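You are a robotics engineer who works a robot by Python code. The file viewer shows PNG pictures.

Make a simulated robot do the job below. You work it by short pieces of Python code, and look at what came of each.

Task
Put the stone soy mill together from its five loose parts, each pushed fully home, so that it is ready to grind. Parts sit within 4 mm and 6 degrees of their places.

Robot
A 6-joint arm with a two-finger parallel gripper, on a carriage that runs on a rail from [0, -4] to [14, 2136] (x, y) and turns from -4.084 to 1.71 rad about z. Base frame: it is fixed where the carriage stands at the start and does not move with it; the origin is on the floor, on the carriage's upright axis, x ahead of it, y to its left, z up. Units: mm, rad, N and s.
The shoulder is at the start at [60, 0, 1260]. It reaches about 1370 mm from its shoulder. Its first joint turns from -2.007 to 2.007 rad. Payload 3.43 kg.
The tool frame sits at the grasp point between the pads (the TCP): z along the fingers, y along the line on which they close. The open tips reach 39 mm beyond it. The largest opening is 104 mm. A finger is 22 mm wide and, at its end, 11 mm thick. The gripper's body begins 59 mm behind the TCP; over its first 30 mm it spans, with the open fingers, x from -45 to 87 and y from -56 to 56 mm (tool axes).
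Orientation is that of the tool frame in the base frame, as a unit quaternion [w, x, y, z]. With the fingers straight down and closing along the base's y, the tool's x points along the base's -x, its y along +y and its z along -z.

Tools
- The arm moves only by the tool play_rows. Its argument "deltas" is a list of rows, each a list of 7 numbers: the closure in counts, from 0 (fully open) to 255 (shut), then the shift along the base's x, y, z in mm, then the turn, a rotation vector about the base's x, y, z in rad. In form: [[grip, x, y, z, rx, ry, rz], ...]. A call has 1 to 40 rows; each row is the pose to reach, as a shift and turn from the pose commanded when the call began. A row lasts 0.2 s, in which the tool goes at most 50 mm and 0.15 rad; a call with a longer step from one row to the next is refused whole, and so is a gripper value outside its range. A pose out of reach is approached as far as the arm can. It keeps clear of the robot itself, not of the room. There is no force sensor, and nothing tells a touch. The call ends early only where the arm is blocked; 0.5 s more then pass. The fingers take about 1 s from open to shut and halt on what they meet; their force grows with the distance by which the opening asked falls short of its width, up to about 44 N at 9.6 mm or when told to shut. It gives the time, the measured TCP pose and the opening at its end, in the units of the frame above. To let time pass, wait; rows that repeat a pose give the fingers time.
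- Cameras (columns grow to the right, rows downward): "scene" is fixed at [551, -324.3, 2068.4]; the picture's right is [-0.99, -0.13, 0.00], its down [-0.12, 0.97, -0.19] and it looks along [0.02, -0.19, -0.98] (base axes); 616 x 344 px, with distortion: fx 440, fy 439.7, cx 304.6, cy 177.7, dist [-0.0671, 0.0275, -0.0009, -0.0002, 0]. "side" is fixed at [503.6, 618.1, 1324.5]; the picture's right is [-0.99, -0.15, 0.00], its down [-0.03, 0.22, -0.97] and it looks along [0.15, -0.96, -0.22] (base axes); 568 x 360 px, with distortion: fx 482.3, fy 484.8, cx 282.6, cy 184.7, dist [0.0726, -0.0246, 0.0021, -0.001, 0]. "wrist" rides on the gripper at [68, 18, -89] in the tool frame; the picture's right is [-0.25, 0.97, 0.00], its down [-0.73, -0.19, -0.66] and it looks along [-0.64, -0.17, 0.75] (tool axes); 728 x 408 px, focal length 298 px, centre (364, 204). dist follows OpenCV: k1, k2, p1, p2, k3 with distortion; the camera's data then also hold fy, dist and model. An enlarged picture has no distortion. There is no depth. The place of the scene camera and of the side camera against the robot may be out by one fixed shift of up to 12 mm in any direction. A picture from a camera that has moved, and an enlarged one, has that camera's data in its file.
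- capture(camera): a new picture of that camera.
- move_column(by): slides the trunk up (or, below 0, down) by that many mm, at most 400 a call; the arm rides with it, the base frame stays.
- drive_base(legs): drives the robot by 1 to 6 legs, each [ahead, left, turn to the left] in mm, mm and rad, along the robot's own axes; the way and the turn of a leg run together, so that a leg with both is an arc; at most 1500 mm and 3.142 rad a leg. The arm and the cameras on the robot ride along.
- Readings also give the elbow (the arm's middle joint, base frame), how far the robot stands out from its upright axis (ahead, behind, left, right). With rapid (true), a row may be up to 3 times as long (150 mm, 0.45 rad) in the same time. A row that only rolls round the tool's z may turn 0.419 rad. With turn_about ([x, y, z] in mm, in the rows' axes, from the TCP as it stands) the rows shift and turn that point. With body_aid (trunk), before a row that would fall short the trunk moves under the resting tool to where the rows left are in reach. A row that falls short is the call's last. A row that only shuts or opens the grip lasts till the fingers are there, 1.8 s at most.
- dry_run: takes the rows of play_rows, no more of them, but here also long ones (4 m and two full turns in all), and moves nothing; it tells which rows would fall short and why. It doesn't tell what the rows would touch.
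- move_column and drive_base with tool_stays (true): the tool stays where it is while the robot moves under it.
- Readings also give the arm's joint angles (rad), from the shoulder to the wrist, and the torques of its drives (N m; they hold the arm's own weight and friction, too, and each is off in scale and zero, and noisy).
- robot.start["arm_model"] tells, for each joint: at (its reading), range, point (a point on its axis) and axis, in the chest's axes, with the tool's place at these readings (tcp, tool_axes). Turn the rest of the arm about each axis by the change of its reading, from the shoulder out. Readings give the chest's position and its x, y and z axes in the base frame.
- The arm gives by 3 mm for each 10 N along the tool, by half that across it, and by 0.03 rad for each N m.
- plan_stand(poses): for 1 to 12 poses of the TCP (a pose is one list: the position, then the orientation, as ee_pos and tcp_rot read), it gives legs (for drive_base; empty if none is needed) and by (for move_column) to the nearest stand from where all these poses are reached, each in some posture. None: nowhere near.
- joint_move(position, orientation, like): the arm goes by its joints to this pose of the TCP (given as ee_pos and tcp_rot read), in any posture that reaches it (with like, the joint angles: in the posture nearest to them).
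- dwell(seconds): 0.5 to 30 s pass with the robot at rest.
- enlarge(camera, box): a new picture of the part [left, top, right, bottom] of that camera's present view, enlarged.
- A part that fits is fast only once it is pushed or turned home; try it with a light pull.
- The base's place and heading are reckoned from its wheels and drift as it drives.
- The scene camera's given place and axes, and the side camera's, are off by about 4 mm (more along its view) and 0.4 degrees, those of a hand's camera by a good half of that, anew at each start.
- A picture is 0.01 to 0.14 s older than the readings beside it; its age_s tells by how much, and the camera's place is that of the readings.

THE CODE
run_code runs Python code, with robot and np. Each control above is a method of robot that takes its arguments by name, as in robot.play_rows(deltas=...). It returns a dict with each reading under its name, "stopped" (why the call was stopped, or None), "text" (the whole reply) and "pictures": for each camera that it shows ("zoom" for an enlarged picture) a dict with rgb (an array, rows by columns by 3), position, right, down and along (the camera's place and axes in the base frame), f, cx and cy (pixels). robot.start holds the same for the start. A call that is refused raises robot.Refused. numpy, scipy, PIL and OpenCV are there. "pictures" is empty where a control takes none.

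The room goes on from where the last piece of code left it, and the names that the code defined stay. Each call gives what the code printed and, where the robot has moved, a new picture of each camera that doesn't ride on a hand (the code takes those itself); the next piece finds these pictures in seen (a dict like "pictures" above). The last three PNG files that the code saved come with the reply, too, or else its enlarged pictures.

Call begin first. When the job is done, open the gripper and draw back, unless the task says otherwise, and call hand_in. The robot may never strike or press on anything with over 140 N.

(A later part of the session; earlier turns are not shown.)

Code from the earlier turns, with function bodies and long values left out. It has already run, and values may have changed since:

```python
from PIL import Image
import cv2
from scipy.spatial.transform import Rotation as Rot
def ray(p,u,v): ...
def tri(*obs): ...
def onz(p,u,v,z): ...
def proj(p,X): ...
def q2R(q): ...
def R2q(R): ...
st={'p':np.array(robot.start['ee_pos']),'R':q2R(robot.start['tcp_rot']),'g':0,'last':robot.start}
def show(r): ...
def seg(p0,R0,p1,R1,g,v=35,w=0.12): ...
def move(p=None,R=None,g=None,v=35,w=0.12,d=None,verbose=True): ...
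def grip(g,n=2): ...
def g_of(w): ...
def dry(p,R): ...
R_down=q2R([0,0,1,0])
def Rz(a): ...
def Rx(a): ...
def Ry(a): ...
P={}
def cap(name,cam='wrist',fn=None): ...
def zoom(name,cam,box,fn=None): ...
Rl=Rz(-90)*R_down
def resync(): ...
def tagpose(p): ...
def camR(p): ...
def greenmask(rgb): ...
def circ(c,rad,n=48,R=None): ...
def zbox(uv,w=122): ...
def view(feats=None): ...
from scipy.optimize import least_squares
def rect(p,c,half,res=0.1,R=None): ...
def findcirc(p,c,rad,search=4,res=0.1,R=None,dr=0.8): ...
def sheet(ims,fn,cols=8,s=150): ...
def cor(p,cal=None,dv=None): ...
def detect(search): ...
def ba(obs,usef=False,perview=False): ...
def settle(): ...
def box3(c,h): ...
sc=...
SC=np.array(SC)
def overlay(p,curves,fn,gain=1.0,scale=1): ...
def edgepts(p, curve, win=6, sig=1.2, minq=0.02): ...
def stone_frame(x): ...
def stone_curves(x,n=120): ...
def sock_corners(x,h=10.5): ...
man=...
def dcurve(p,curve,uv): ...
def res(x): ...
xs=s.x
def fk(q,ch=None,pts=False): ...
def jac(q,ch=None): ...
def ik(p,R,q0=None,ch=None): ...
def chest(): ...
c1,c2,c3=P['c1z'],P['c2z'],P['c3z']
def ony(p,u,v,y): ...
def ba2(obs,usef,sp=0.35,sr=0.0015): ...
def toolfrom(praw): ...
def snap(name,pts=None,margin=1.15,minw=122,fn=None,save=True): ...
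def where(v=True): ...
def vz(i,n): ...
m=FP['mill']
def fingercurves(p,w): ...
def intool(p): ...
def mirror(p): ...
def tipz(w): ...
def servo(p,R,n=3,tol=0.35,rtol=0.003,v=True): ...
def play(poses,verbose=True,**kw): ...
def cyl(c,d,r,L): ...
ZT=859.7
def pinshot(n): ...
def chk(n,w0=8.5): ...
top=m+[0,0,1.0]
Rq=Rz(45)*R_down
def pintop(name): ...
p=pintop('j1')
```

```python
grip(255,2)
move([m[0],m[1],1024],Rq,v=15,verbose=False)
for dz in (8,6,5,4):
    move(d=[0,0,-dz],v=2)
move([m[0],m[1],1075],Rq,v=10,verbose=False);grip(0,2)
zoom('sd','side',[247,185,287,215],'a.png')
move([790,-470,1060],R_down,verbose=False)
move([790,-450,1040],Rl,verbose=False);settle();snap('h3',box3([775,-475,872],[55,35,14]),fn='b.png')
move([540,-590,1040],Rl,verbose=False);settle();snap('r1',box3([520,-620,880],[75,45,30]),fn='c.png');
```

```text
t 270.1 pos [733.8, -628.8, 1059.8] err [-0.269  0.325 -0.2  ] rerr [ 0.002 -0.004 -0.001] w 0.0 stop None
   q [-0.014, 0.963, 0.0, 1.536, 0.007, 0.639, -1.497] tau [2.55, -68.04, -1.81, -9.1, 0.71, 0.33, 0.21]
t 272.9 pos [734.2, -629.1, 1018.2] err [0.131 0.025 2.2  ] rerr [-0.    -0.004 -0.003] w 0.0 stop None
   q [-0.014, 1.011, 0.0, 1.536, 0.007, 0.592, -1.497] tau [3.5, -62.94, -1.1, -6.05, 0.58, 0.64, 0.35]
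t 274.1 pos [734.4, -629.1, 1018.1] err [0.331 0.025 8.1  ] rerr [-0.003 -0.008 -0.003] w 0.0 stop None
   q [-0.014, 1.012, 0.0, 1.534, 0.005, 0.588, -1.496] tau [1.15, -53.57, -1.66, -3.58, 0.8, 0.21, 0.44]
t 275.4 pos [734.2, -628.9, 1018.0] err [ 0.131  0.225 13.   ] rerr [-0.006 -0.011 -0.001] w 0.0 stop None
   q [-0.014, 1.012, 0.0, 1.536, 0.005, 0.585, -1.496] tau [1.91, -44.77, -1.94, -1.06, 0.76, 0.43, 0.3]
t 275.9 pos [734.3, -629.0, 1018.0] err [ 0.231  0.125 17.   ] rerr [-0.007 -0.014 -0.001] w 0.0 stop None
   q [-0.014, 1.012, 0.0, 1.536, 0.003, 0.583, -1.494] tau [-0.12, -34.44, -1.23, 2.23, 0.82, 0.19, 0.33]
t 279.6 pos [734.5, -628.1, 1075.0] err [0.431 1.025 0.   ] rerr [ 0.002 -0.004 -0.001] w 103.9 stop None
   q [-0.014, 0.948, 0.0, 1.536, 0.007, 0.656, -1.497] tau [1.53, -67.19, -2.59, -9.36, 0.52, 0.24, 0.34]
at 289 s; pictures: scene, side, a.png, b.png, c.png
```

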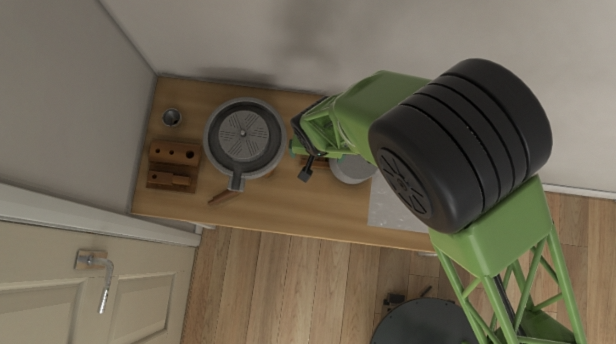

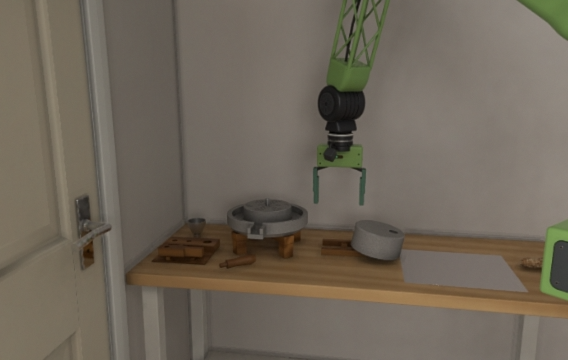

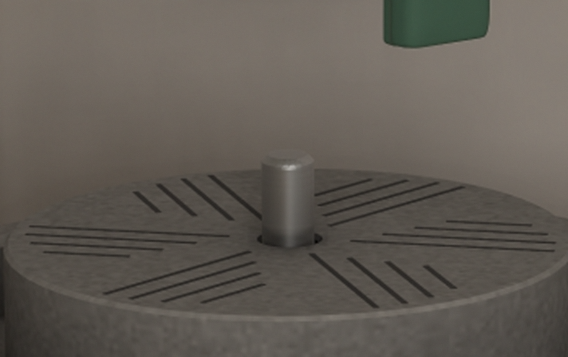

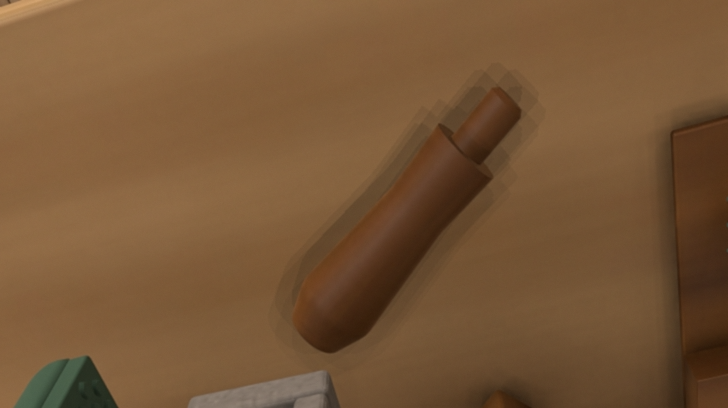

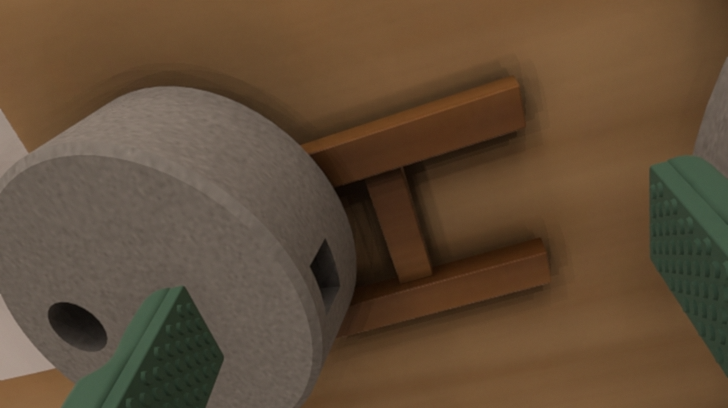

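```python
r1=P['r1z']
print('table end',onz(c2,624,338,858),onz(c2,320,397,858))
for zz in (872,875,878): print(zz,[onz(r1,*uv,zz).round(1).tolist() for uv in [(520,84),(525,127),(547,252),(551,284),(368,178),(401,168),(400,282),(432,274)]])
print('rail foot',onz(r1,513,77,ZT),onz(r1,541,238,ZT))
move([700,-540,1080],Rl,verbose=False)
move([900,-505,1020],Rz(-150)*R_down,verbose=False)
Rc=Rz(-180)*R_down
move([944.5,-505.6,985],Rc,g=g_of(60));settle()
def boxcur(c,R,x0,x1,hy,hz):
    f=lambda pts: np.array(c)+R.apply(pts)
    return [f([[x0,-hy,hz],[x1,-hy,hz],[x1,hy,hz],[x0,hy,hz]]),f([[x0,-hy,-hz],[x0,-hy,hz],[x0,hy,hz],[x0,hy,-hz]])]
def crankcur(c,R): return boxcur(c,R,-46,0,10,10)+boxcur(c,R,0,68,15,11)+[circ(np.array(c)+R.apply([50,0,11]),7,R=R)]
CK=np.array([924.6,-505.5,880.8])
p=snap('c4',box3([935,-505,882],[62,16,12]),save=False);overlay(p,crankcur(CK,Rz(0)),'a.png',1.6)
```

```text
table end [1035.989 -400.759  858.   ] [1033.752 -560.487  858.   ]
872 [[583.3, -589.5, 872.0], [583.1, -605.2, 872.0], [585.4, -660.8, 872.0], [585.4, -677.5, 872.0], [517.2, -608.0, 872.0], [531.6, -607.7, 872.0], [517.3, -657.9, 872.0], [532.7, -657.8, 872.0]]
875 [[583.0, -588.7, 875.0], [582.7, -604.3, 875.0], [585.1, -659.2, 875.0], [585.1, -675.7, 875.0], [517.7, -607.0, 875.0], [531.9, -606.7, 875.0], [517.8, -656.3, 875.0], [533.0, -656.2, 875.0]]
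878 [[582.7, -587.9, 878.0], [582.4, -603.3, 878.0], [584.8, -657.6, 878.0], [584.7, -673.9, 878.0], [518.1, -606.0, 878.0], [532.1, -605.7, 878.0], [518.2, -654.7, 878.0], [533.3, -654.7, 878.0]]
rail foot [ 582.29  -589.493  859.7  ] [ 584.927 -659.601  859.7  ]
t 295.3 pos [943.1, -505.5, 985.0] err [-1.4  0.1  0. ] rerr [-0.002  0.008 -0.004] w 60.1 stop None
   q [-0.244, 1.168, 0.0, 1.178, -0.007, 0.805, 2.672] tau [1.96, -76.79, -1.66, -10.76, 0.69, 0.1, 0.26]
at 296 s; pictures: scene, side, a.png
```

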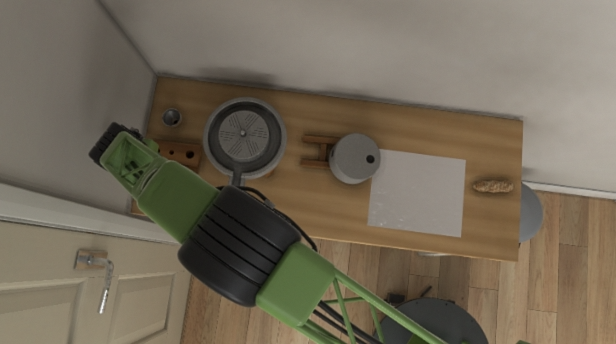

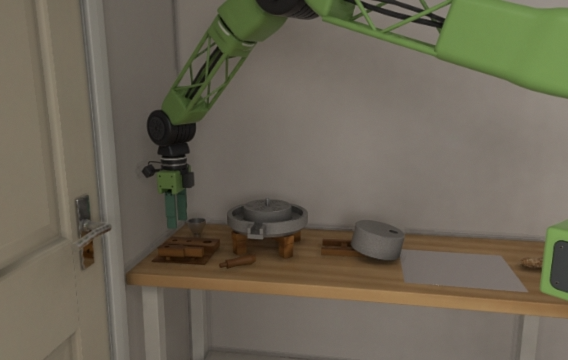

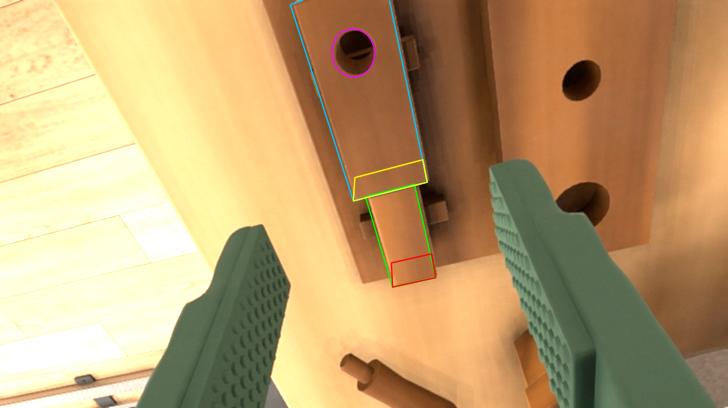

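```python
grip(g_of(44),2)
move([944,-505.5,915],Rc,v=20,verbose=False);move([944,-505.5,898],Rc,v=6);settle();where()
grip(g_of(32),2);grip(g_of(21),3);settle();tp,tR=where()
CK_t=tR.inv().apply(CK-tp);CKR_t=tR.inv()*Rz(0);print(CK_t,CKR_t.as_rotvec())
move(d=[0,0,20],v=8);settle()
p=snap('c5',st['p']+st['R'].apply(box3([-25,0,15],[45,16,12])),save=False)
overlay(p,crankcur(p['tp']+p['tR'].apply(CK_t),p['tR']*CKR_t),'a.png',1.2);Image.fromarray(p['rgb']).save('b.png')
```

```text
t 296.5 pos [942.9, -505.2, 985.3] err [-1.6  0.4  0.3] rerr [-0.004  0.008 -0.002] w 44.0 stop None
   q [-0.244, 1.168, 0.0, 1.178, -0.007, 0.803, 2.67] tau [2.59, -76.22, -2.28, -10.55, 0.62, 0.27, 0.4]
t 299.4 pos [944.3, -504.8, 899.2] err [0.3 0.7 1.2] rerr [-0.002  0.008 -0.002] w 44.0 stop None
   q [-0.246, 1.264, 0.0, 1.145, -0.007, 0.74, 2.672] tau [2.22, -77.85, -1.27, -9.91, 0.67, 0.2, 0.4]
tool [ 943.105 -502.851  899.271] err [-0.895  2.649  1.271] rerr(mrad) [-0.234  9.042 -1.949]
t 300.6 pos [944.1, -504.7, 899.4] err [0.1 0.8 1.4] rerr [-0.004  0.008 -0.002] w 31.9 stop None
   q [-0.246, 1.264, 0.0, 1.145, -0.007, 0.74, 2.672] tau [2.24, -77.89, -1.7, -9.57, 0.67, 0.16, 0.34]
t 301.8 pos [944.2, -504.7, 899.3] err [0.2 0.8 1.3] rerr [-0.002  0.008 -0.002] w 30.1 stop None
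   q [-0.246, 1.264, 0.0, 1.145, -0.007, 0.74, 2.672] tau [2.68, -77.34, -1.34, -9.97, 0.61, 0.2, 0.39]
tool [ 943.106 -502.841  899.172] err [-0.894  2.659  1.172] rerr(mrad) [-0.115  9.029 -1.944]
[-18.334   2.693  18.539] [-3.141  0.003  0.014]
t 303.6 pos [942.2, -506.2, 919.3] err [-1.8 -0.7  1.3] rerr [-0.004  0.008 -0.002] w 30.1 stop None
   q [-0.246, 1.241, 0.0, 1.155, -0.007, 0.752, 2.672] tau [3.26, -76.51, -1.58, -9.79, 0.73, 0.27, 0.36]
at 304 s; pictures: scene, side, a.png, b.png
```

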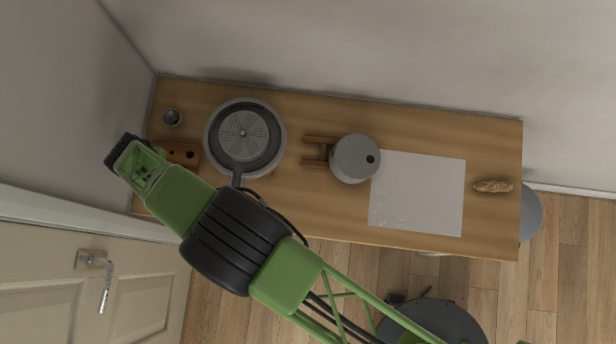

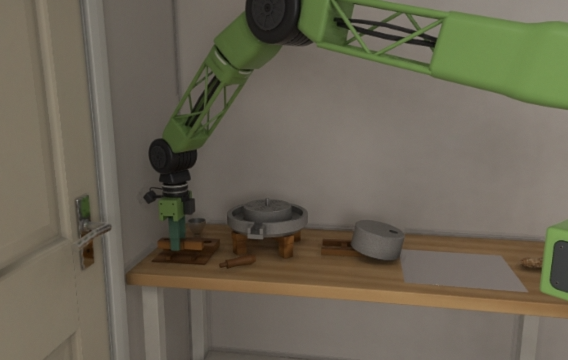

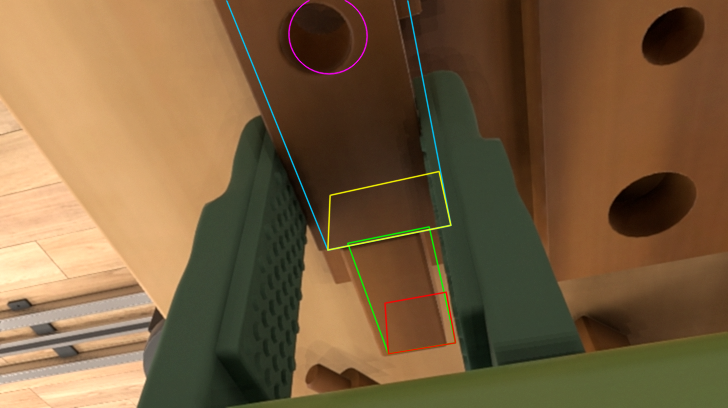

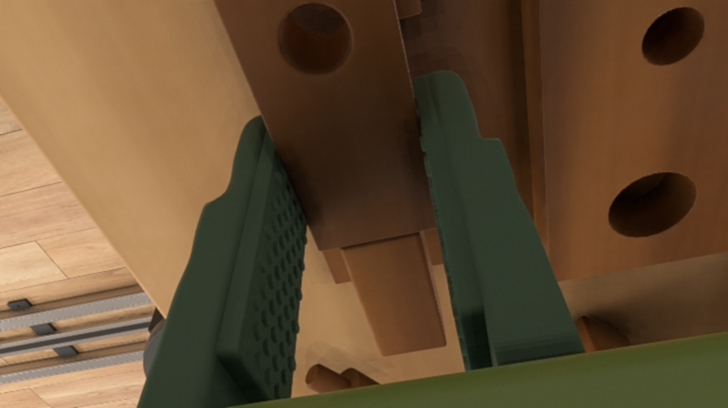

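```python
move([935,-505.5,1060],Rc,v=20,verbose=False)
move([600,-530,1060],Rc,v=25);assert st['last']['width']>28
CK_t=np.array([-18.7,0,18.5]);CKR_t=Rx(180)*Ry(-0.4)
print(CKR_t.as_matrix())
def tool_for(c,R): 
    Rt=R*CKR_t.inv();return np.array(c)-Rt.apply(CK_t),Rt
cS,RS=stone_frame(xs)
piv=np.array([381.5,-614.5,ZT])
def stone_at(piv,az,tilt):
    R=Rz(az)*Ry(-tilt);return piv+R.apply([61.5,0,0]),R   # bottom centre
def mouth(piv,az,tilt):
    b,R=stone_at(piv,az,tilt);return b+R.apply([64.5,0,40.5]),R
print(mouth(piv,-3.9,10)[0],SC.mean(0))
for dz in (0,-200,-350):
    ch=(chest()[0]+[0,0,dz],chest()[1]);q=np.array([0.1,0.8,0,1.8,0,0.5,2.2]);print(dz)
    for az,tl,pv in [(-4,10,piv),(-4,17,piv),(20,17,piv),(45,17,piv),(68,17,piv),(68,17,piv+[22,55,0]),(68,8,piv+[22,55,0]),(68,0,piv+[22,55,0])]:
        q,ok=ik(*tool_for(*mouth(pv,az,tl)),q0=q,ch=ch);print('  ',az,tl,q,ok)
```

```text
t 310.1 pos [599.0, -529.7, 1059.9] err [-1.   0.3 -0.1] rerr [-0.002  0.006 -0.002] w 30.1 stop None
   q [0.0, 0.831, 0.0, 1.965, -0.016, 0.349, 2.435] tau [1.72, -58.83, -1.63, -5.13, 0.66, 0.23, 0.51]
[[ 1.    -0.    -0.007]
 [-0.    -1.    -0.   ]
 [-0.007  0.    -1.   ]]
[ 498.282 -622.461  921.464] [ 498.31  -622.367  920.489]
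0
   -4 10 [0.209 0.99  0.    1.984 1.14  0.14  1.151] True
   -4 17 [0.248 0.967 0.    2.041 1.782 0.231 0.473] True
   20 17 [0.232 0.96  0.    2.092 1.531 0.279 0.32 ] True
   45 17 [0.23  0.953 0.    2.15  1.28  0.298 0.129] True
   68 17 [ 0.244  0.949  0.     2.199  1.008  0.286 -0.021] True
   68 17 [ 0.162  0.946  0.     2.267  1.304  0.263 -0.242] True
   68 8 [ 0.091  0.968  0.     2.307  2.146  0.144 -1.013] True
   68 0 [ 0.027  1.001  0.     2.332  3.176  0.194 -1.97 ] False
-200
   -4 10 [0.209 0.715 0.    1.987 0.375 0.353 1.933] True
   -4 17 [0.248 0.685 0.    2.038 0.777 0.325 1.511] True
   20 17 [0.232 0.668 0.    2.089 0.761 0.411 1.131] True
   45 17 [0.23  0.65  0.    2.147 0.653 0.482 0.801] True
   68 17 [0.244 0.635 0.    2.197 0.495 0.526 0.532] True
   68 17 [0.161 0.616 0.    2.264 0.583 0.472 0.522] True
   68 8 [0.09  0.626 0.    2.314 0.444 0.283 0.71 ] True
   68 0 [ 0.027  0.649  0.     2.352 -0.049  0.138  1.253] True
-350
   -4 10 [0.209 0.54  0.    1.906 0.227 0.597 2.099] True
   -4 17 [0.248 0.506 0.    1.952 0.446 0.546 1.873] True
   20 17 [0.232 0.483 0.    2.001 0.482 0.636 1.45 ] True
   45 17 [0.23  0.456 0.    2.058 0.438 0.726 1.059] True
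   68 17 [0.244 0.434 0.    2.105 0.341 0.794 0.725] True
   68 17 [0.161 0.404 0.    2.169 0.378 0.747 0.769] True
   68 8 [0.09  0.4   0.    2.224 0.219 0.584 0.954] True
   68 0 [ 0.027  0.41   0.     2.27  -0.015  0.459  1.219] True
at 310 s; pictures: scene, side
```

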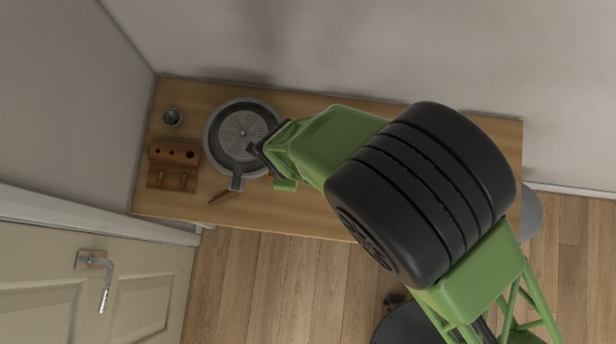

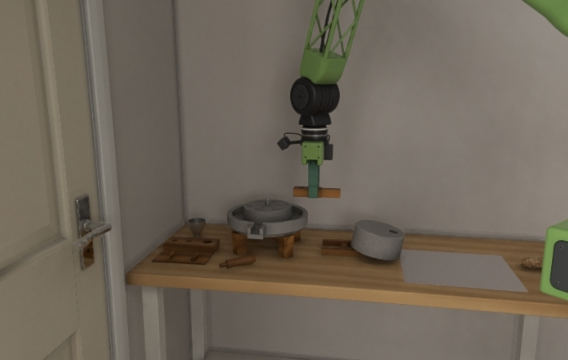

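```python
r=robot.move_column(by=-350,tool_stays=True);print(r['text']);st['last']=r;resync()
def where(v=True):
    tp,tR=toolfrom(robot.capture(camera='wrist')['pictures']['wrist']);r=st['last']
    if v: print('cam-tool',tp,'ee',r['ee_pos'],'cmd',st['p'],'rerr(mrad)',(tR*st['R'].inv()).as_rotvec()*1000)
    return tp,tR
M0,RM=mouth(piv,-3.9,10);M0=SC.mean(0)+RM.apply([0.85,0,0])
ax=RM.apply([1,0,0])
pT,RT=tool_for(M0+ax*(46+8),RM)
move(pT+[-10,0,80],RT,v=20);settle();where()
p=snap('k0',np.r_[box3(M0,[5,30,25]),st['p']+st['R'].apply(box3([-45,0,12],[25,14,5]))],fn='a.png')
```

```text
clock: 315.9
ee_pos: [600.0, -529.2, 1060.6]
tcp_rot: [0.002, 1.0, -0.001, -0.003]
width: 30.1
joint angles: [0.0, 0.452, 0.0, 1.754, -0.007, 0.937, 2.426]
joint torques: [1.76, -45.45, -1.94, -11.86, 0.74, 0.15, 0.33]
elbow: [302.6, -265.7, 1509.6]
trunk travel left (down, up): [-525.0, 465.0]
robot x, y, heading: [0.6, 0.1, -0.722]
stands out: [889.0, 1655.0, 1874.0, 265.0]
chest position: [-0.8, 0.2, 909.8]
chest axes: [[0.7502, -0.6613, 0.0001], [0.6613, 0.7502, 0.0], [-0.0001, 0.0, 1.0]]
t 317.9 pos [556.6, -626.7, 1031.0] err [-0.919  0.385 -0.373] rerr [ 0.006 -0.001 -0.002] w 30.1 stop None
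   q [0.166, 0.494, 0.0, 1.756, 0.176, 0.789, 2.206] tau [3.44, -47.93, -0.63, -11.58, 0.82, 0.07, 0.39]
cam-tool [ 556.4   -626.333 1031.496] ee [556.6, -627.0, 1030.7] cmd [ 557.519 -627.085 1031.373] rerr(mrad) [ 6.15   1.302 -1.699]
at 318 s; pictures: scene, side, a.png
```

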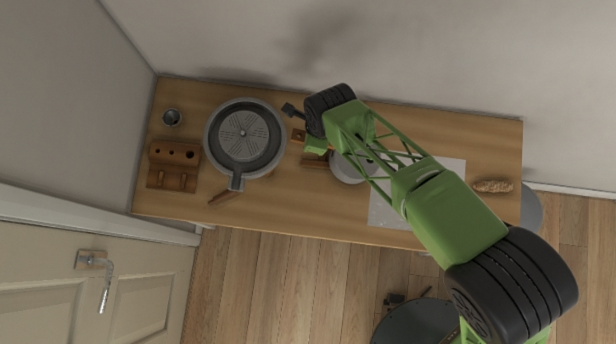

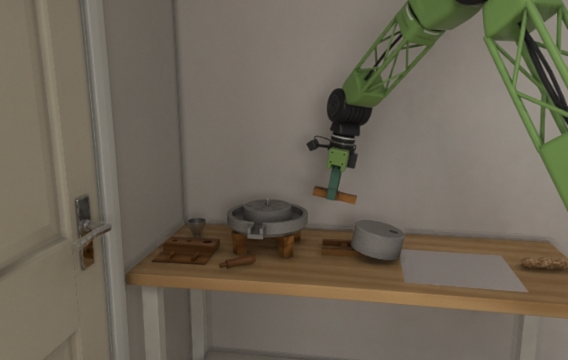

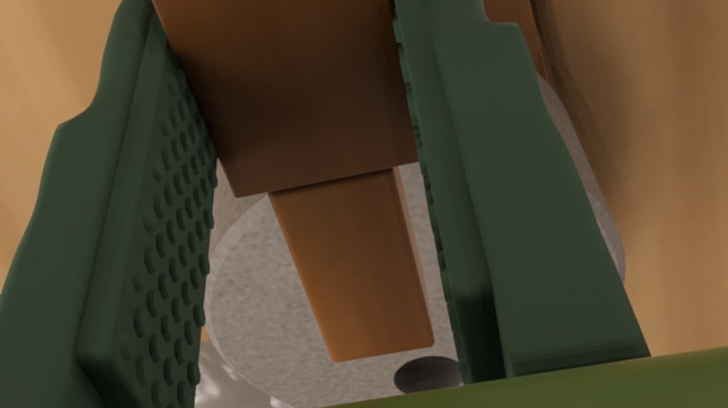

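```python
snap('k1',st['p']+st['R'].apply(box3([-42,0,10],[25,13,3])),fn='c.png')
move(pT+[-10,75,70],RT,v=20,verbose=False);settle();where();snap('k2',box3(M0,[8,22,22]),fn='a.png')
move(pT+[-10,0,80],RT,v=20,verbose=False)
move(pT+[-10,-70,70],RT,v=20,verbose=False);settle();where();snap('k3',box3(M0,[8,22,22]),fn='b.png')
move(pT+[-10,0,80],RT,v=20,verbose=False)
```

```text
cam-tool [ 556.904 -551.768 1020.542] ee [558.3, -551.8, 1020.8] cmd [ 557.519 -552.085 1021.373] rerr(mrad) [ 4.355  1.02  -0.6  ]
cam-tool [ 555.413 -697.694 1020.805] ee [556.9, -697.2, 1020.9] cmd [ 557.519 -697.085 1021.373] rerr(mrad) [ 5.135  1.922 -0.528]
at 326 s; pictures: scene, side, c.png, a.png, b.png
```

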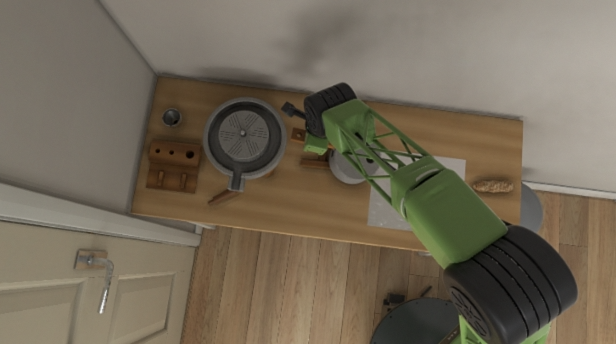

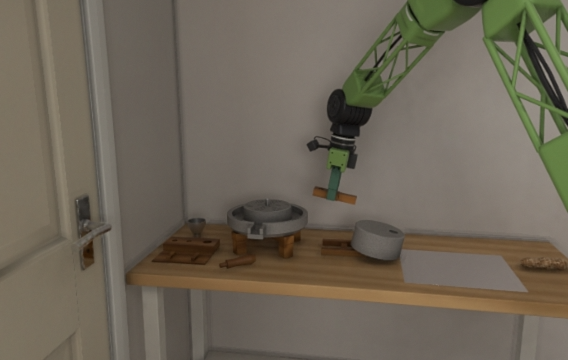

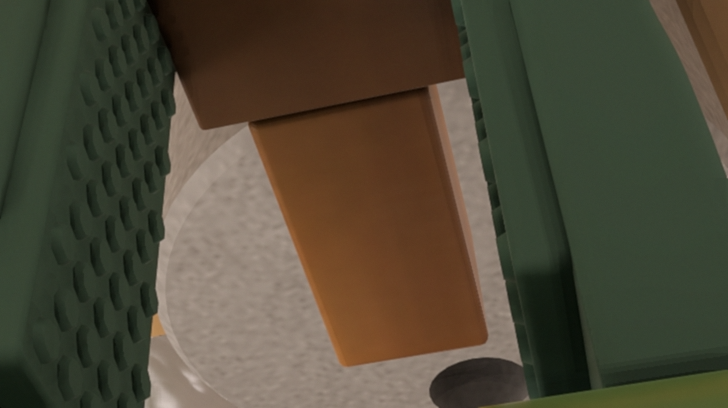

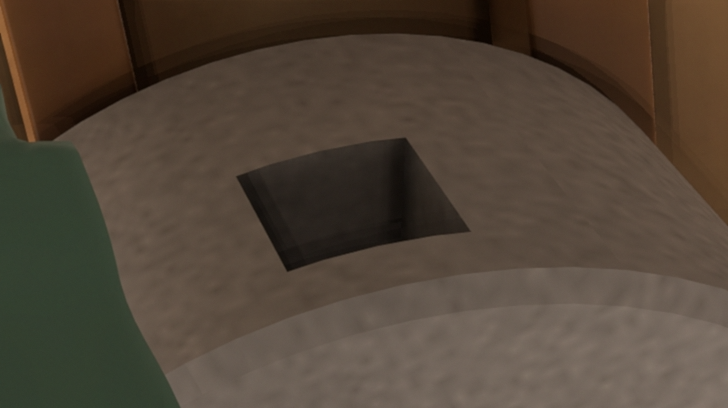

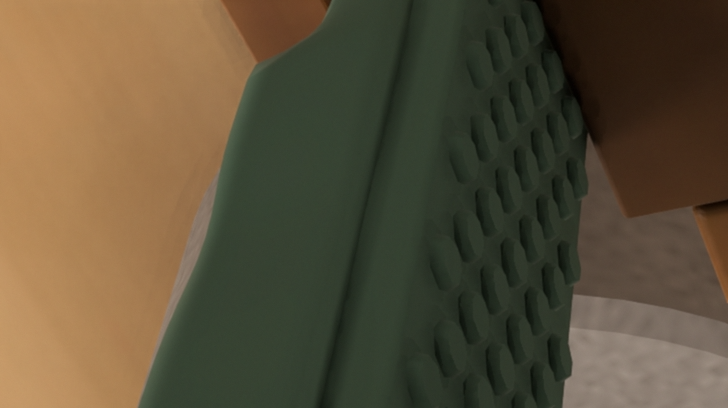

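```python
OLD=np.r_[[-1.476,0.748,0.113],np.radians([-0.475,-0.395,0.394])]
def recor(p):
    q=dict(p);R0=camR(p)@Rot.from_rotvec(OLD[3:]).as_matrix().T
    q['position']=p['position']-R0@OLD[:3];q['right'],q['down'],q['along']=R0.T;return cor(q)
if 't1z_old' not in P:
    for n in ('t1z','t2z','t3z','t4z','t5z','t6z','c1z','c2z','c3z'): P[n+'_old']=P[n];P[n]=recor(P[n])
sc['k2z']=[(236,176),(405,138),(287,271),(471,232)]
man+= [('k2z','bot',400,34),('k2z','bot',150,86),('k2z','bot',600,85),('k2z','sh',560,267),('k2z','sh',300,318),('k2z','top',560,303),('r1z','bot',165,87),('r1z','top',60,155),('r1z','bot',356,260),('r1z','feed',48,315),('r1z','feed',107,338)]
vs=sorted(set(a[0] for a in man)|set(sc))
def res(y):
    x=y[:12];D=y[13:].reshape(-1,3);PP={}
    for v,d in zip(vs,D): q=dict(P[v]);q['position']=q['position']+d;PP[v]=q
    C_=stone_curves(x,240);out=[dcurve(PP[v],C_[c],np.array([u,w]))/0.4 for v,c,u,w in man]
    K=sock_corners(x,y[12])
    for n in sc: out+=list(((proj(PP[n],K)-np.array(sc[n]))*((K-PP[n]['position'])@PP[n]['along'])[:,None]/PP[n]['f']).ravel()/0.2)
    return np.r_[out,D.ravel()/0.8]
s=least_squares(res,np.r_[xs,10.5,np.zeros(3*len(vs))],loss='soft_l1');xs=s.x[:12];hs=s.x[12];print(xs,hs,np.sqrt((s.fun**2).mean()));print(dict(zip(vs,s.x[13:].reshape(-1,3).round(1).tolist())))
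cS,RS=stone_frame(xs);M0=cS+RS.apply([xs[6],0,xs[11]]);print('mouth',M0,'low',stone_curves(xs)['bot'][:,2].min())
# crank in tool
Tk=intool(P['k1z']);Tc=intool(P['c5z'])
kp=[(Tk,[-46,10,10],(343,368)),(Tk,[-46,-10,10],(489,343)),(Tk,[0,10,10],(249,123)),(Tk,[0,-10,10],(430,86)),(Tk,[0,15,11],(202,130)),(Tc,[50,0,11],(315,38))]
def res2(y):
    R=CKR_t*Rot.from_rotvec(y[3:6]);out=[]
    for T_,X,uv in kp:
        X=np.array(X,float)
        if X[0]<-40: X[0]=-y[6]
        W=y[:3]+R.apply(X);out+=list((proj(T_,W)[0]-uv)*((W-T_['position'])@T_['along'])/T_['f']/0.15)
    return np.r_[out,(y[:3]-CK_t)/[1.5,0.5,1.2],y[3:6]/[0.005,0.01,0.005],(y[6]-46)/0.7]
s=least_squares(res2,np.r_[CK_t,0,0,0,46]);print(s.x,s.fun)
CK_t=s.x[:3];CKR_t=CKR_t*Rot.from_rotvec(s.x[3:6]);LT=s.x[6]
overlay(Tk,crankcur(CK_t,CKR_t),'a.png');overlay(P['k2z'],list(stone_curves(xs).values())+[sock_corners(xs,hs)[[0,1,3,2]]],'b.png')
```

```text
[ 432.112 -618.626  930.679    0.775   10.387   -3.623   64.492   58.486    2.946   11.841  -35.265  -21.314] 10.51680137087781 0.7668426010477071
{'k2z': [-0.5, 0.2, -0.3], 'r1z': [0.1, -0.6, 0.0], 't1z': [0.7, -0.1, 0.4], 't2z': [-0.5, 0.5, 0.3], 't3z': [0.4, -0.2, -0.3], 't4z': [-0.1, 0.1, -0.2], 't5z': [0.1, -0.5, 0.2], 't6z': [-0.1, 0.6, -0.1]}
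mouth [ 499.273 -622.589  921.344] low 861.4994428026671
[-18.058   0.584  17.632  -0.003   0.005   0.001  45.731] [-1.862 -0.309  2.608  0.496 -1.894 -2.608 -0.433 -2.061 -0.211  3.184  1.464  1.337  0.428  1.169 -0.724 -0.501  0.491  0.195 -0.384]
at 326 s; pictures: a.png, b.png
```

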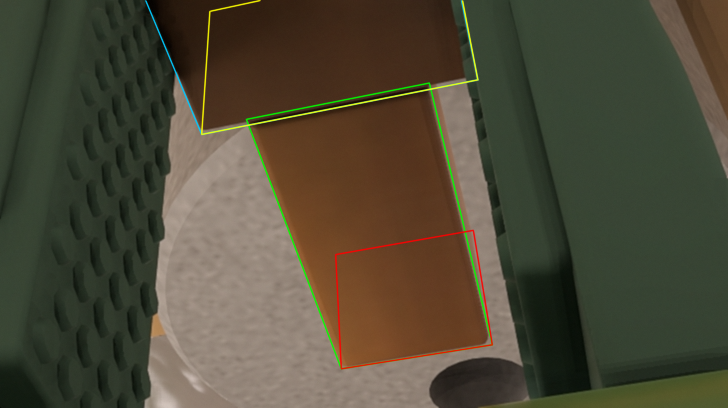

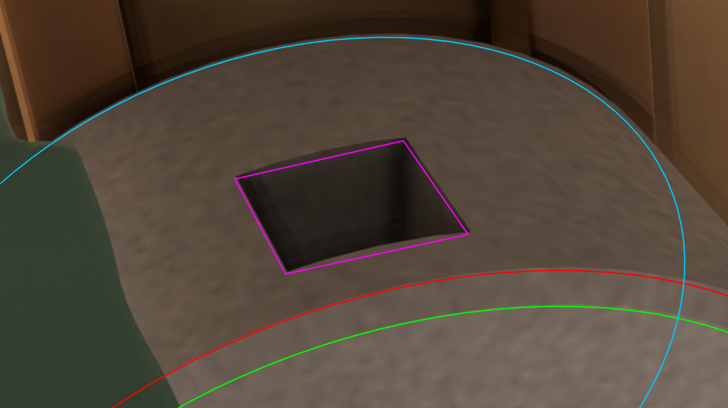

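```python
m1=cor(P['m1']);m2=cor(P['m2'])
for zz in (950,955,960):
    print(zz,[round(float(np.linalg.norm(onz(m1,*uv,zz)[:2]-m[:2])),1) for uv in [(237,90),(375,213),(513,70)]],[round(float(np.linalg.norm(onz(m2,*uv,zz)[:2]-m[:2])),1) for uv in [(47,150),(313,205),(200,105)]])
ax=RS.apply([1,0,0]);up=RS.apply([0,0,1]);lat=RS.apply([0,1,0])
pT,RT=tool_for(M0+ax*(LT+4),RS)
print('outer end',M0+ax*(LT+4+68)-up*11)
```

```text
950 [111.2, 116.1, 112.2] [114.5, 110.1, 100.8]
955 [109.4, 111.5, 110.4] [110.7, 111.2, 103.8]
960 [107.7, 106.8, 108.7] [107.2, 112.4, 106.9]
outer end [ 616.833 -629.884  931.752]
at 326 s; pictures: none, as the robot has not moved
```

```python
move(pT+[-1,0,40],RT,v=15,verbose=False);move(pT,RT,v=8);settle();tp,tR=where()
def tenshot(n,fn='a.png'):
    p=snap(n,st['p']+st['R'].apply(box3([-66,0,10],[8,14,5])),save=False,minw=100)
    c=p['tp']+p['tR'].apply(CK_t);R=p['tR']*CKR_t
    print('tip in stone frame (cam)',RS.inv().apply(c+R.apply([-LT,0,0])-M0),'(ee)',RS.inv().apply(np.array(st['last']['ee_pos'])+p['tR'].apply(CK_t)+R.apply([-LT,0,0])-M0),'rot',np.degrees((RS.inv()*R).as_rotvec()))
    overlay(p,[sock_corners(xs,hs)[[0,1,3,2]],stone_curves(xs)['sh']],fn,1.3);return p
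p=tenshot('n0');Image.fromarray(p['rgb']).save('b.png')
zoom('sd','side',[295,215,385,270],'c.png');
```

```text
t 329.0 pos [561.9, -627.4, 950.3] err [-0.806 -1.08  -0.586] rerr [ 0.001 -0.003  0.001] w 30.1 stop None
   q [0.166, 0.569, 0.0, 1.822, 0.239, 0.651, 2.133] tau [2.72, -51.33, -0.63, -10.2, 0.94, 0.09, 0.4]
cam-tool [ 561.897 -626.922  950.052] ee [561.9, -627.5, 950.3] cmd [ 562.706 -626.32   950.886] rerr(mrad) [ 1.199 -3.242  1.685]
tip in stone frame (cam) [ 3.149 -0.723 -0.874] (ee) [ 3.233 -1.297 -0.629] rot [ 0.096 -0.18   0.083]
at 329 s; pictures: scene, side, a.png, b.png, c.png
```

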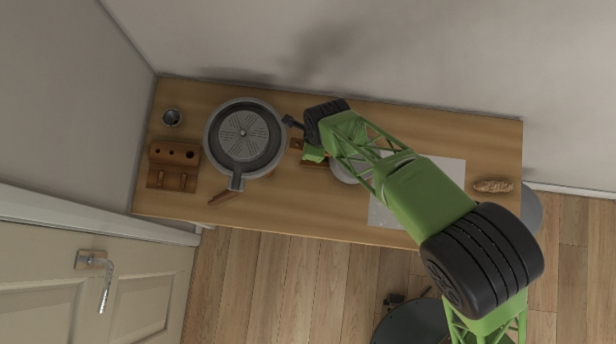

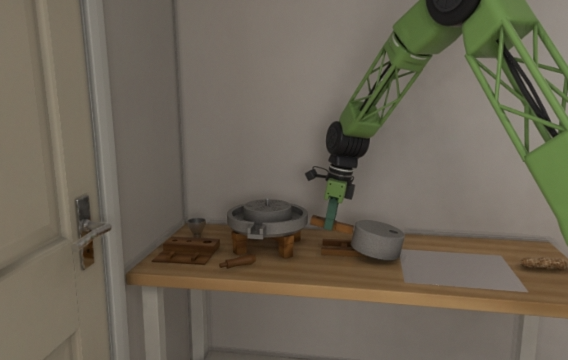

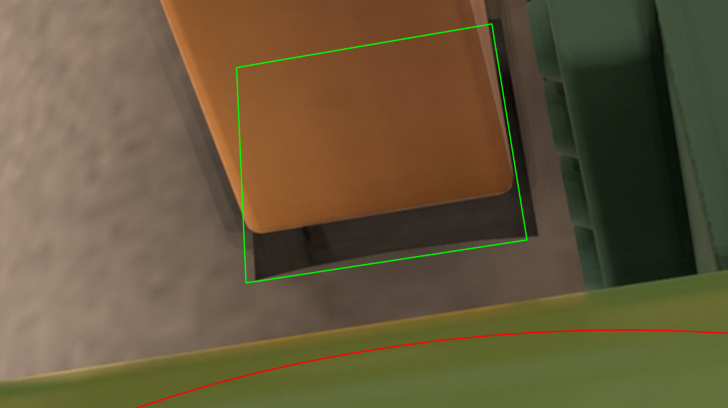

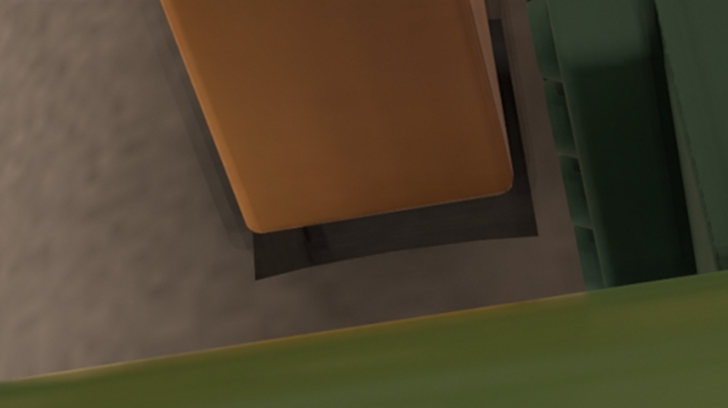

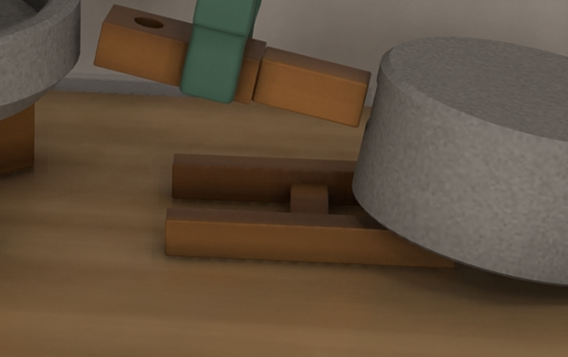

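```python
ims=[]
def step_in(d,n,upd=0,latd=0):
    move(d=-ax*d+up*upd+lat*latd,v=1.5,verbose=False);settle();p=tenshot(n);print('   tau',st['last']['joint torques']);I=np.array(Image.open('a.png'));cv2.putText(I,n,(5,25),0,0.8,(255,255,255),2);ims.append(I)
step_in(1.5,'n1',0.6);step_in(2,'n2');step_in(2,'n3')
zoom('sd','side',[325,215,375,255],'c.png');
Image.fromarray(np.vstack([np.hstack(ims[:2]),np.hstack([ims[2],ims[2]*0])])).save('a.png')
```

```text
tip in stone frame (cam) [ 0.557  0.309 -1.444] (ee) [ 1.617 -0.13  -0.603] rot [ 0.061 -0.132  0.016]
   tau [1.85, -50.67, -0.88, -10.72, 0.85, 0.07, 0.43]
tip in stone frame (cam) [-0.946 -0.384 -0.57 ] (ee) [ 0.766 -1.402 -1.258] rot [ 0.087 -0.147  0.036]
   tau [1.63, -50.74, -1.4, -10.1, 0.74, 0.14, 0.4]
tip in stone frame (cam) [-3.54   0.985 -0.445] (ee) [-1.684  0.444 -0.129] rot [ 0.041 -0.153  0.03 ]
   tau [2.99, -50.93, -1.64, -10.49, 0.86, 0.01, 0.4]
at 333 s; pictures: scene, side, c.png, a.png
```

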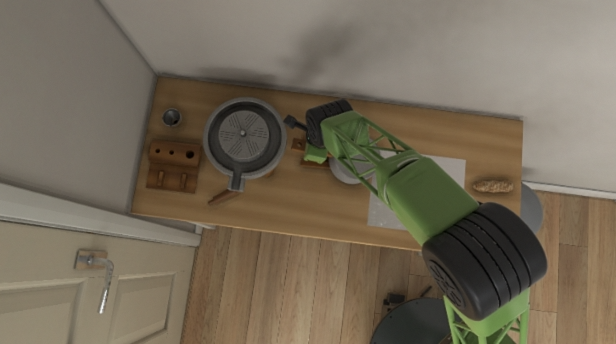

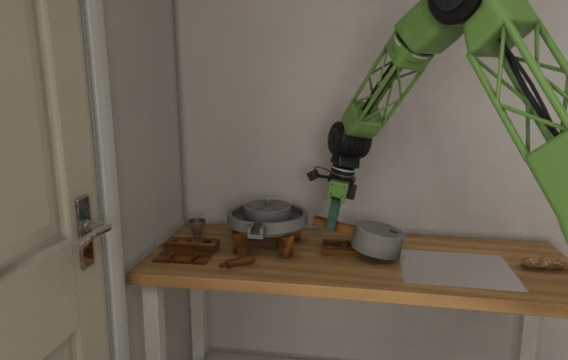

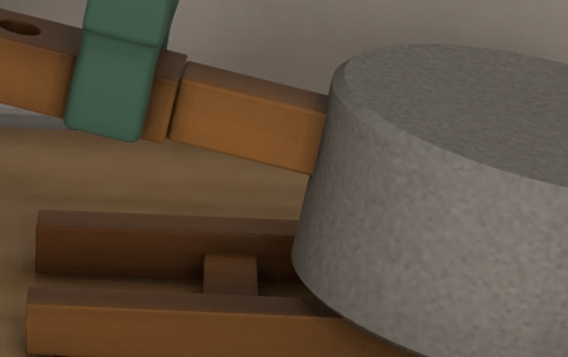

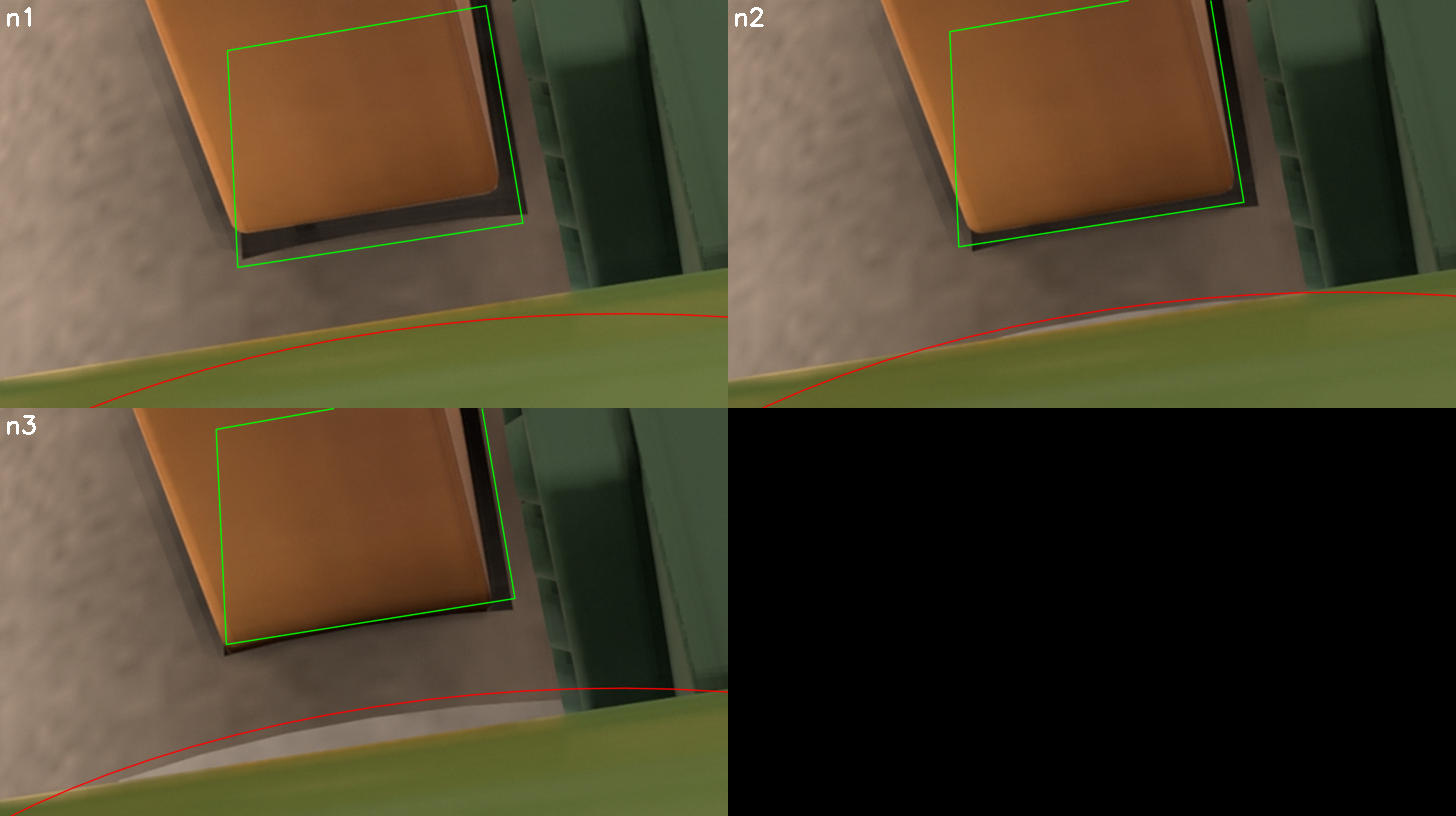

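```python
def sidez(box=[340,212,412,268]): return robot.enlarge(camera='side',box=box)['pictures']['zoom']['rgb']
ref=sidez()
def stone_shift(ref=None,roi=(slice(40,330),slice(300,560))):
    a=cv2.cvtColor(ref,cv2.COLOR_RGB2GRAY).astype(np.float32);b=cv2.cvtColor(sidez(),cv2.COLOR_RGB2GRAY).astype(np.float32)
    a=cv2.GaussianBlur(a,(0,0),1.5);b=cv2.GaussianBlur(b,(0,0),1.5)
    t=a[120:300,280:500];r_=cv2.matchTemplate(b,t,cv2.TM_CCOEFF_NORMED);_,s_,_,l=cv2.minMaxLoc(r_);return l[0]-280,l[1]-120,round(s_,2)
ims=[]
for i,(d,l) in enumerate([(3,-0.5),(5,0),(7,0),(8,0)]):
    step_in(d,f'o{i}',0,l);sh=stone_shift(ref);print('   stone px',sh)
    if abs(sh[0])>4: break
Image.fromarray(np.vstack([np.hstack((ims+[ims[0]*0]*3)[:2]),np.hstack((ims+[ims[0]*0]*3)[2:4])])).save('a.png')
zoom('sd','side',[315,212,412,268],'c.png');
```

```text
tip in stone frame (cam) [-5.795  0.211  0.208] (ee) [-5.42   0.073  0.776] rot [ 0.    -0.239 -0.036]
   tau [1.42, -51.11, -1.02, -10.74, 0.58, 0.25, 0.31]
   stone px (0, 0, 1.0)
tip in stone frame (cam) [-10.83   -0.573   0.028] (ee) [-9.83  -0.775  0.074] rot [ 0.056 -0.139  0.045]
   tau [1.5, -50.66, -1.6, -9.85, 0.71, 0.08, 0.23]
   stone px (0, 0, 1.0)
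tip in stone frame (cam) [-18.107   0.011  -0.204] (ee) [-16.812  -1.443  -0.783] rot [ 0.045 -0.053 -0.02 ]
   tau [1.79, -50.61, -1.3, -10.59, 0.78, 0.2, 0.39]
   stone px (0, 0, 1.0)
tip in stone frame (cam) [-25.067   1.291   0.167] (ee) [-25.083  -0.787   0.094] rot [ 0.192 -0.169 -0.041]
   tau [2.71, -51.05, -2.03, -10.66, 0.88, 0.07, 0.33]
   stone px (0, 0, 1.0)
at 341 s; pictures: scene, side, a.png, c.png
```

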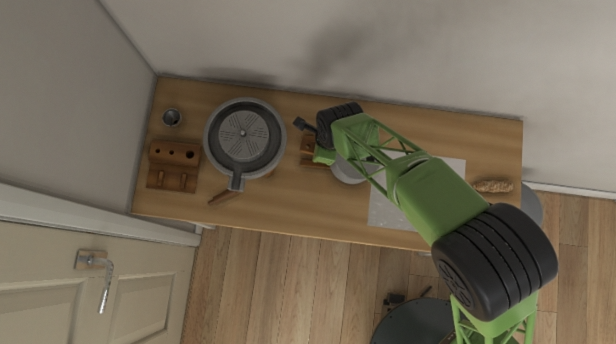

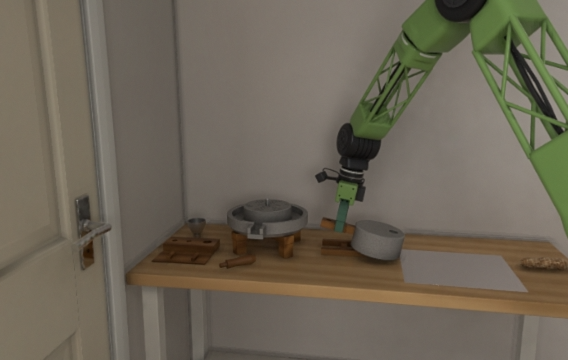

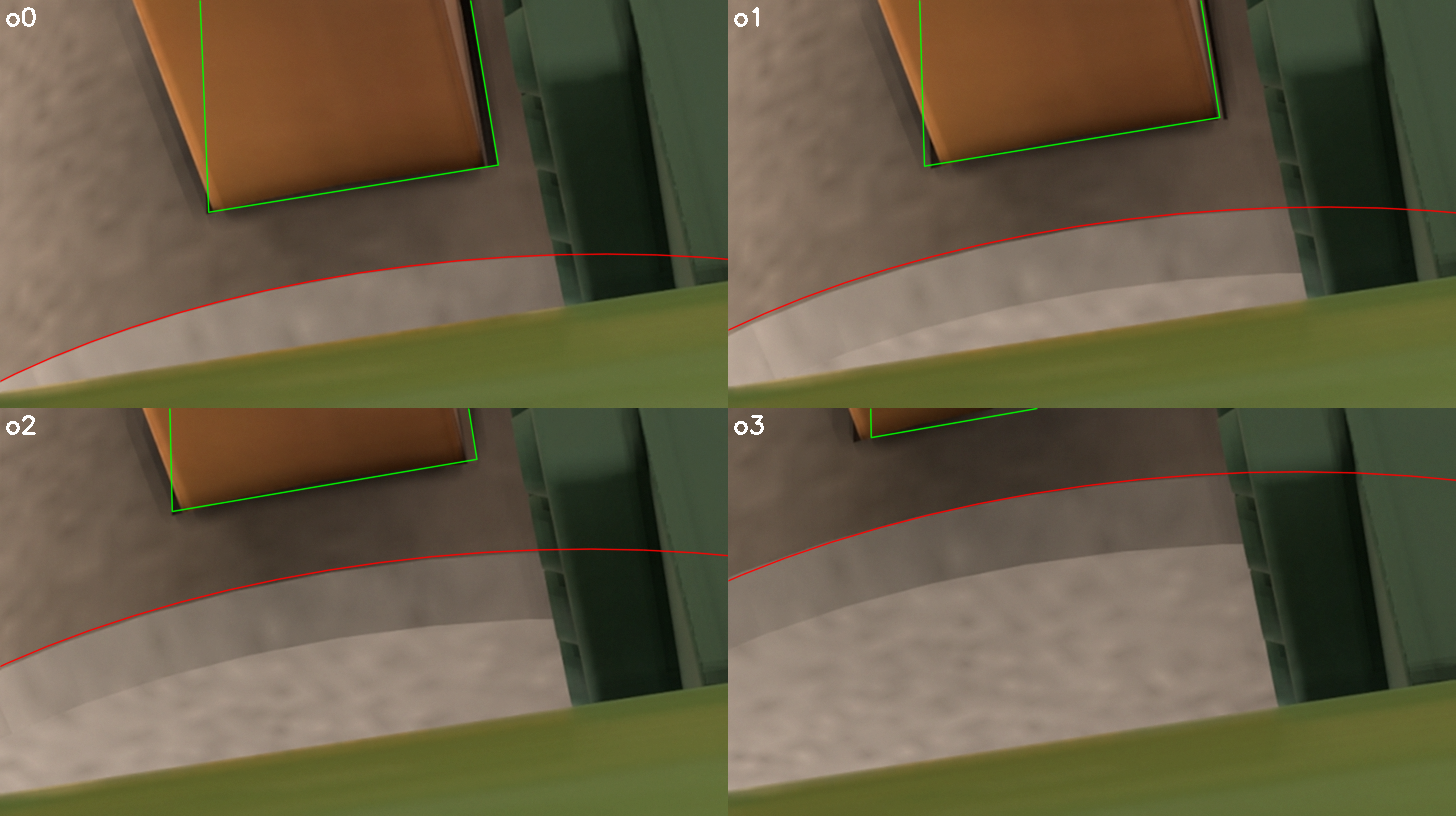

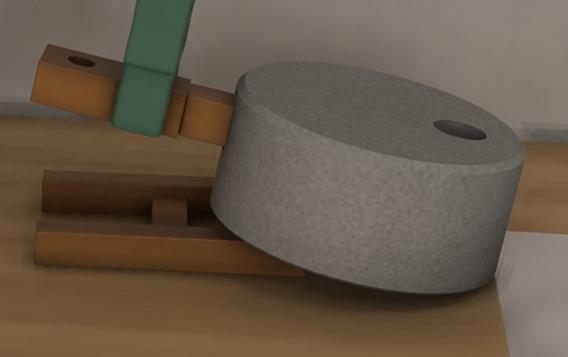

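```python
def tenshot(n,fn='a.png'):
    p=snap(n,st['p']+st['R'].apply(box3([-28,0,5],[12,16,8])),save=False,minw=122)
    c=p['tp']+p['tR'].apply(CK_t);R=p['tR']*CKR_t
    print('shoulder in stone frame (cam)',RS.inv().apply(c-M0),'(ee)',RS.inv().apply(np.array(st['last']['ee_pos'])+p['tR'].apply(CK_t)-M0),'cmd',RS.inv().apply(st['p']+st['R'].apply(CK_t)-M0),'rot',np.degrees((RS.inv()*R).as_rotvec()))
    overlay(p,[stone_curves(xs)['sh']],fn,1.5);return p
ims=[]
for i,d in enumerate([7,5,3,2,2,1.5,1.5,1.5]):
    step_in(d,f'q{i}',0,0);sh=stone_shift(ref);print('   stone px',sh)
    if abs(sh[0])>3: break
L=ims[-4:]
Image.fromarray(np.vstack([np.hstack((L+[ims[0]*0]*3)[:2]),np.hstack((L+[ims[0]*0]*3)[2:4])])).save('a.png')
zoom('sd','side',[315,212,412,268],'c.png');
```

```text
shoulder in stone frame (cam) [12.452 -0.439  0.021] (ee) [13.596 -1.549  0.026] cmd [14.231 -0.5    0.6  ] rot [ 0.031 -0.096  0.088]
   tau [2.25, -49.75, -1.73, -9.58, 0.73, 0.17, 0.28]
   stone px (0, 0, 1.0)
shoulder in stone frame (cam) [ 7.121  0.897 -1.153] (ee) [ 9.289 -1.018 -1.368] cmd [ 9.231 -0.5    0.6  ] rot [-0.038 -0.255  0.012]
   tau [2.47, -49.82, -1.85, -9.78, 0.75, 0.05, 0.34]
   stone px (0, 0, 1.0)
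shoulder in stone frame (cam) [ 4.234 -0.971 -1.23 ] (ee) [ 4.609 -0.451 -0.003] cmd [ 6.231 -0.5    0.6  ] rot [ 0.109 -0.23  -0.014]
   tau [2.17, -50.26, -1.71, -10.58, 0.85, 0.01, 0.38]
   stone px (0, 0, 1.0)
shoulder in stone frame (cam) [ 1.863 -0.905  0.689] (ee) [ 3.77  -1.54  -0.705] cmd [ 4.231 -0.5    0.6  ] rot [ 0.01  -0.06   0.003]
   tau [2.69, -49.45, -2.44, -9.46, 0.73, 0.05, 0.31]
   stone px (0, 0, 1.0)
shoulder in stone frame (cam) [ 1.1   -0.183  0.769] (ee) [ 2.237 -1.041 -0.646] cmd [ 2.231 -0.5    0.6  ] rot [ 0.015 -0.102  0.027]
   tau [3.35, -48.91, -1.36, -9.71, 0.59, 0.27, 0.46]
   stone px (0, 0, 1.0)
shoulder in stone frame (cam) [ 1.227 -0.756 -0.546] (ee) [ 1.452 -1.745  0.197] cmd [ 0.731 -0.5    0.6  ] rot [ 0.058 -0.19  -0.075]
   tau [5.46, -48.44, -0.69, -7.8, 0.19, 0.54, 0.34]
   stone px (1, 0, 1.0)
shoulder in stone frame (cam) [-1.148 -0.802 -0.072] (ee) [-0.809 -1.204  0.185] cmd [-0.769 -0.5    0.6  ] rot [ 0.043 -0.237 -0.03 ]
   tau [4.43, -49.08, -0.73, -9.09, 0.39, 0.28, 0.35]
   stone px (8, 1, 1.0)
at 351 s; pictures: scene, side, a.png, c.png
```

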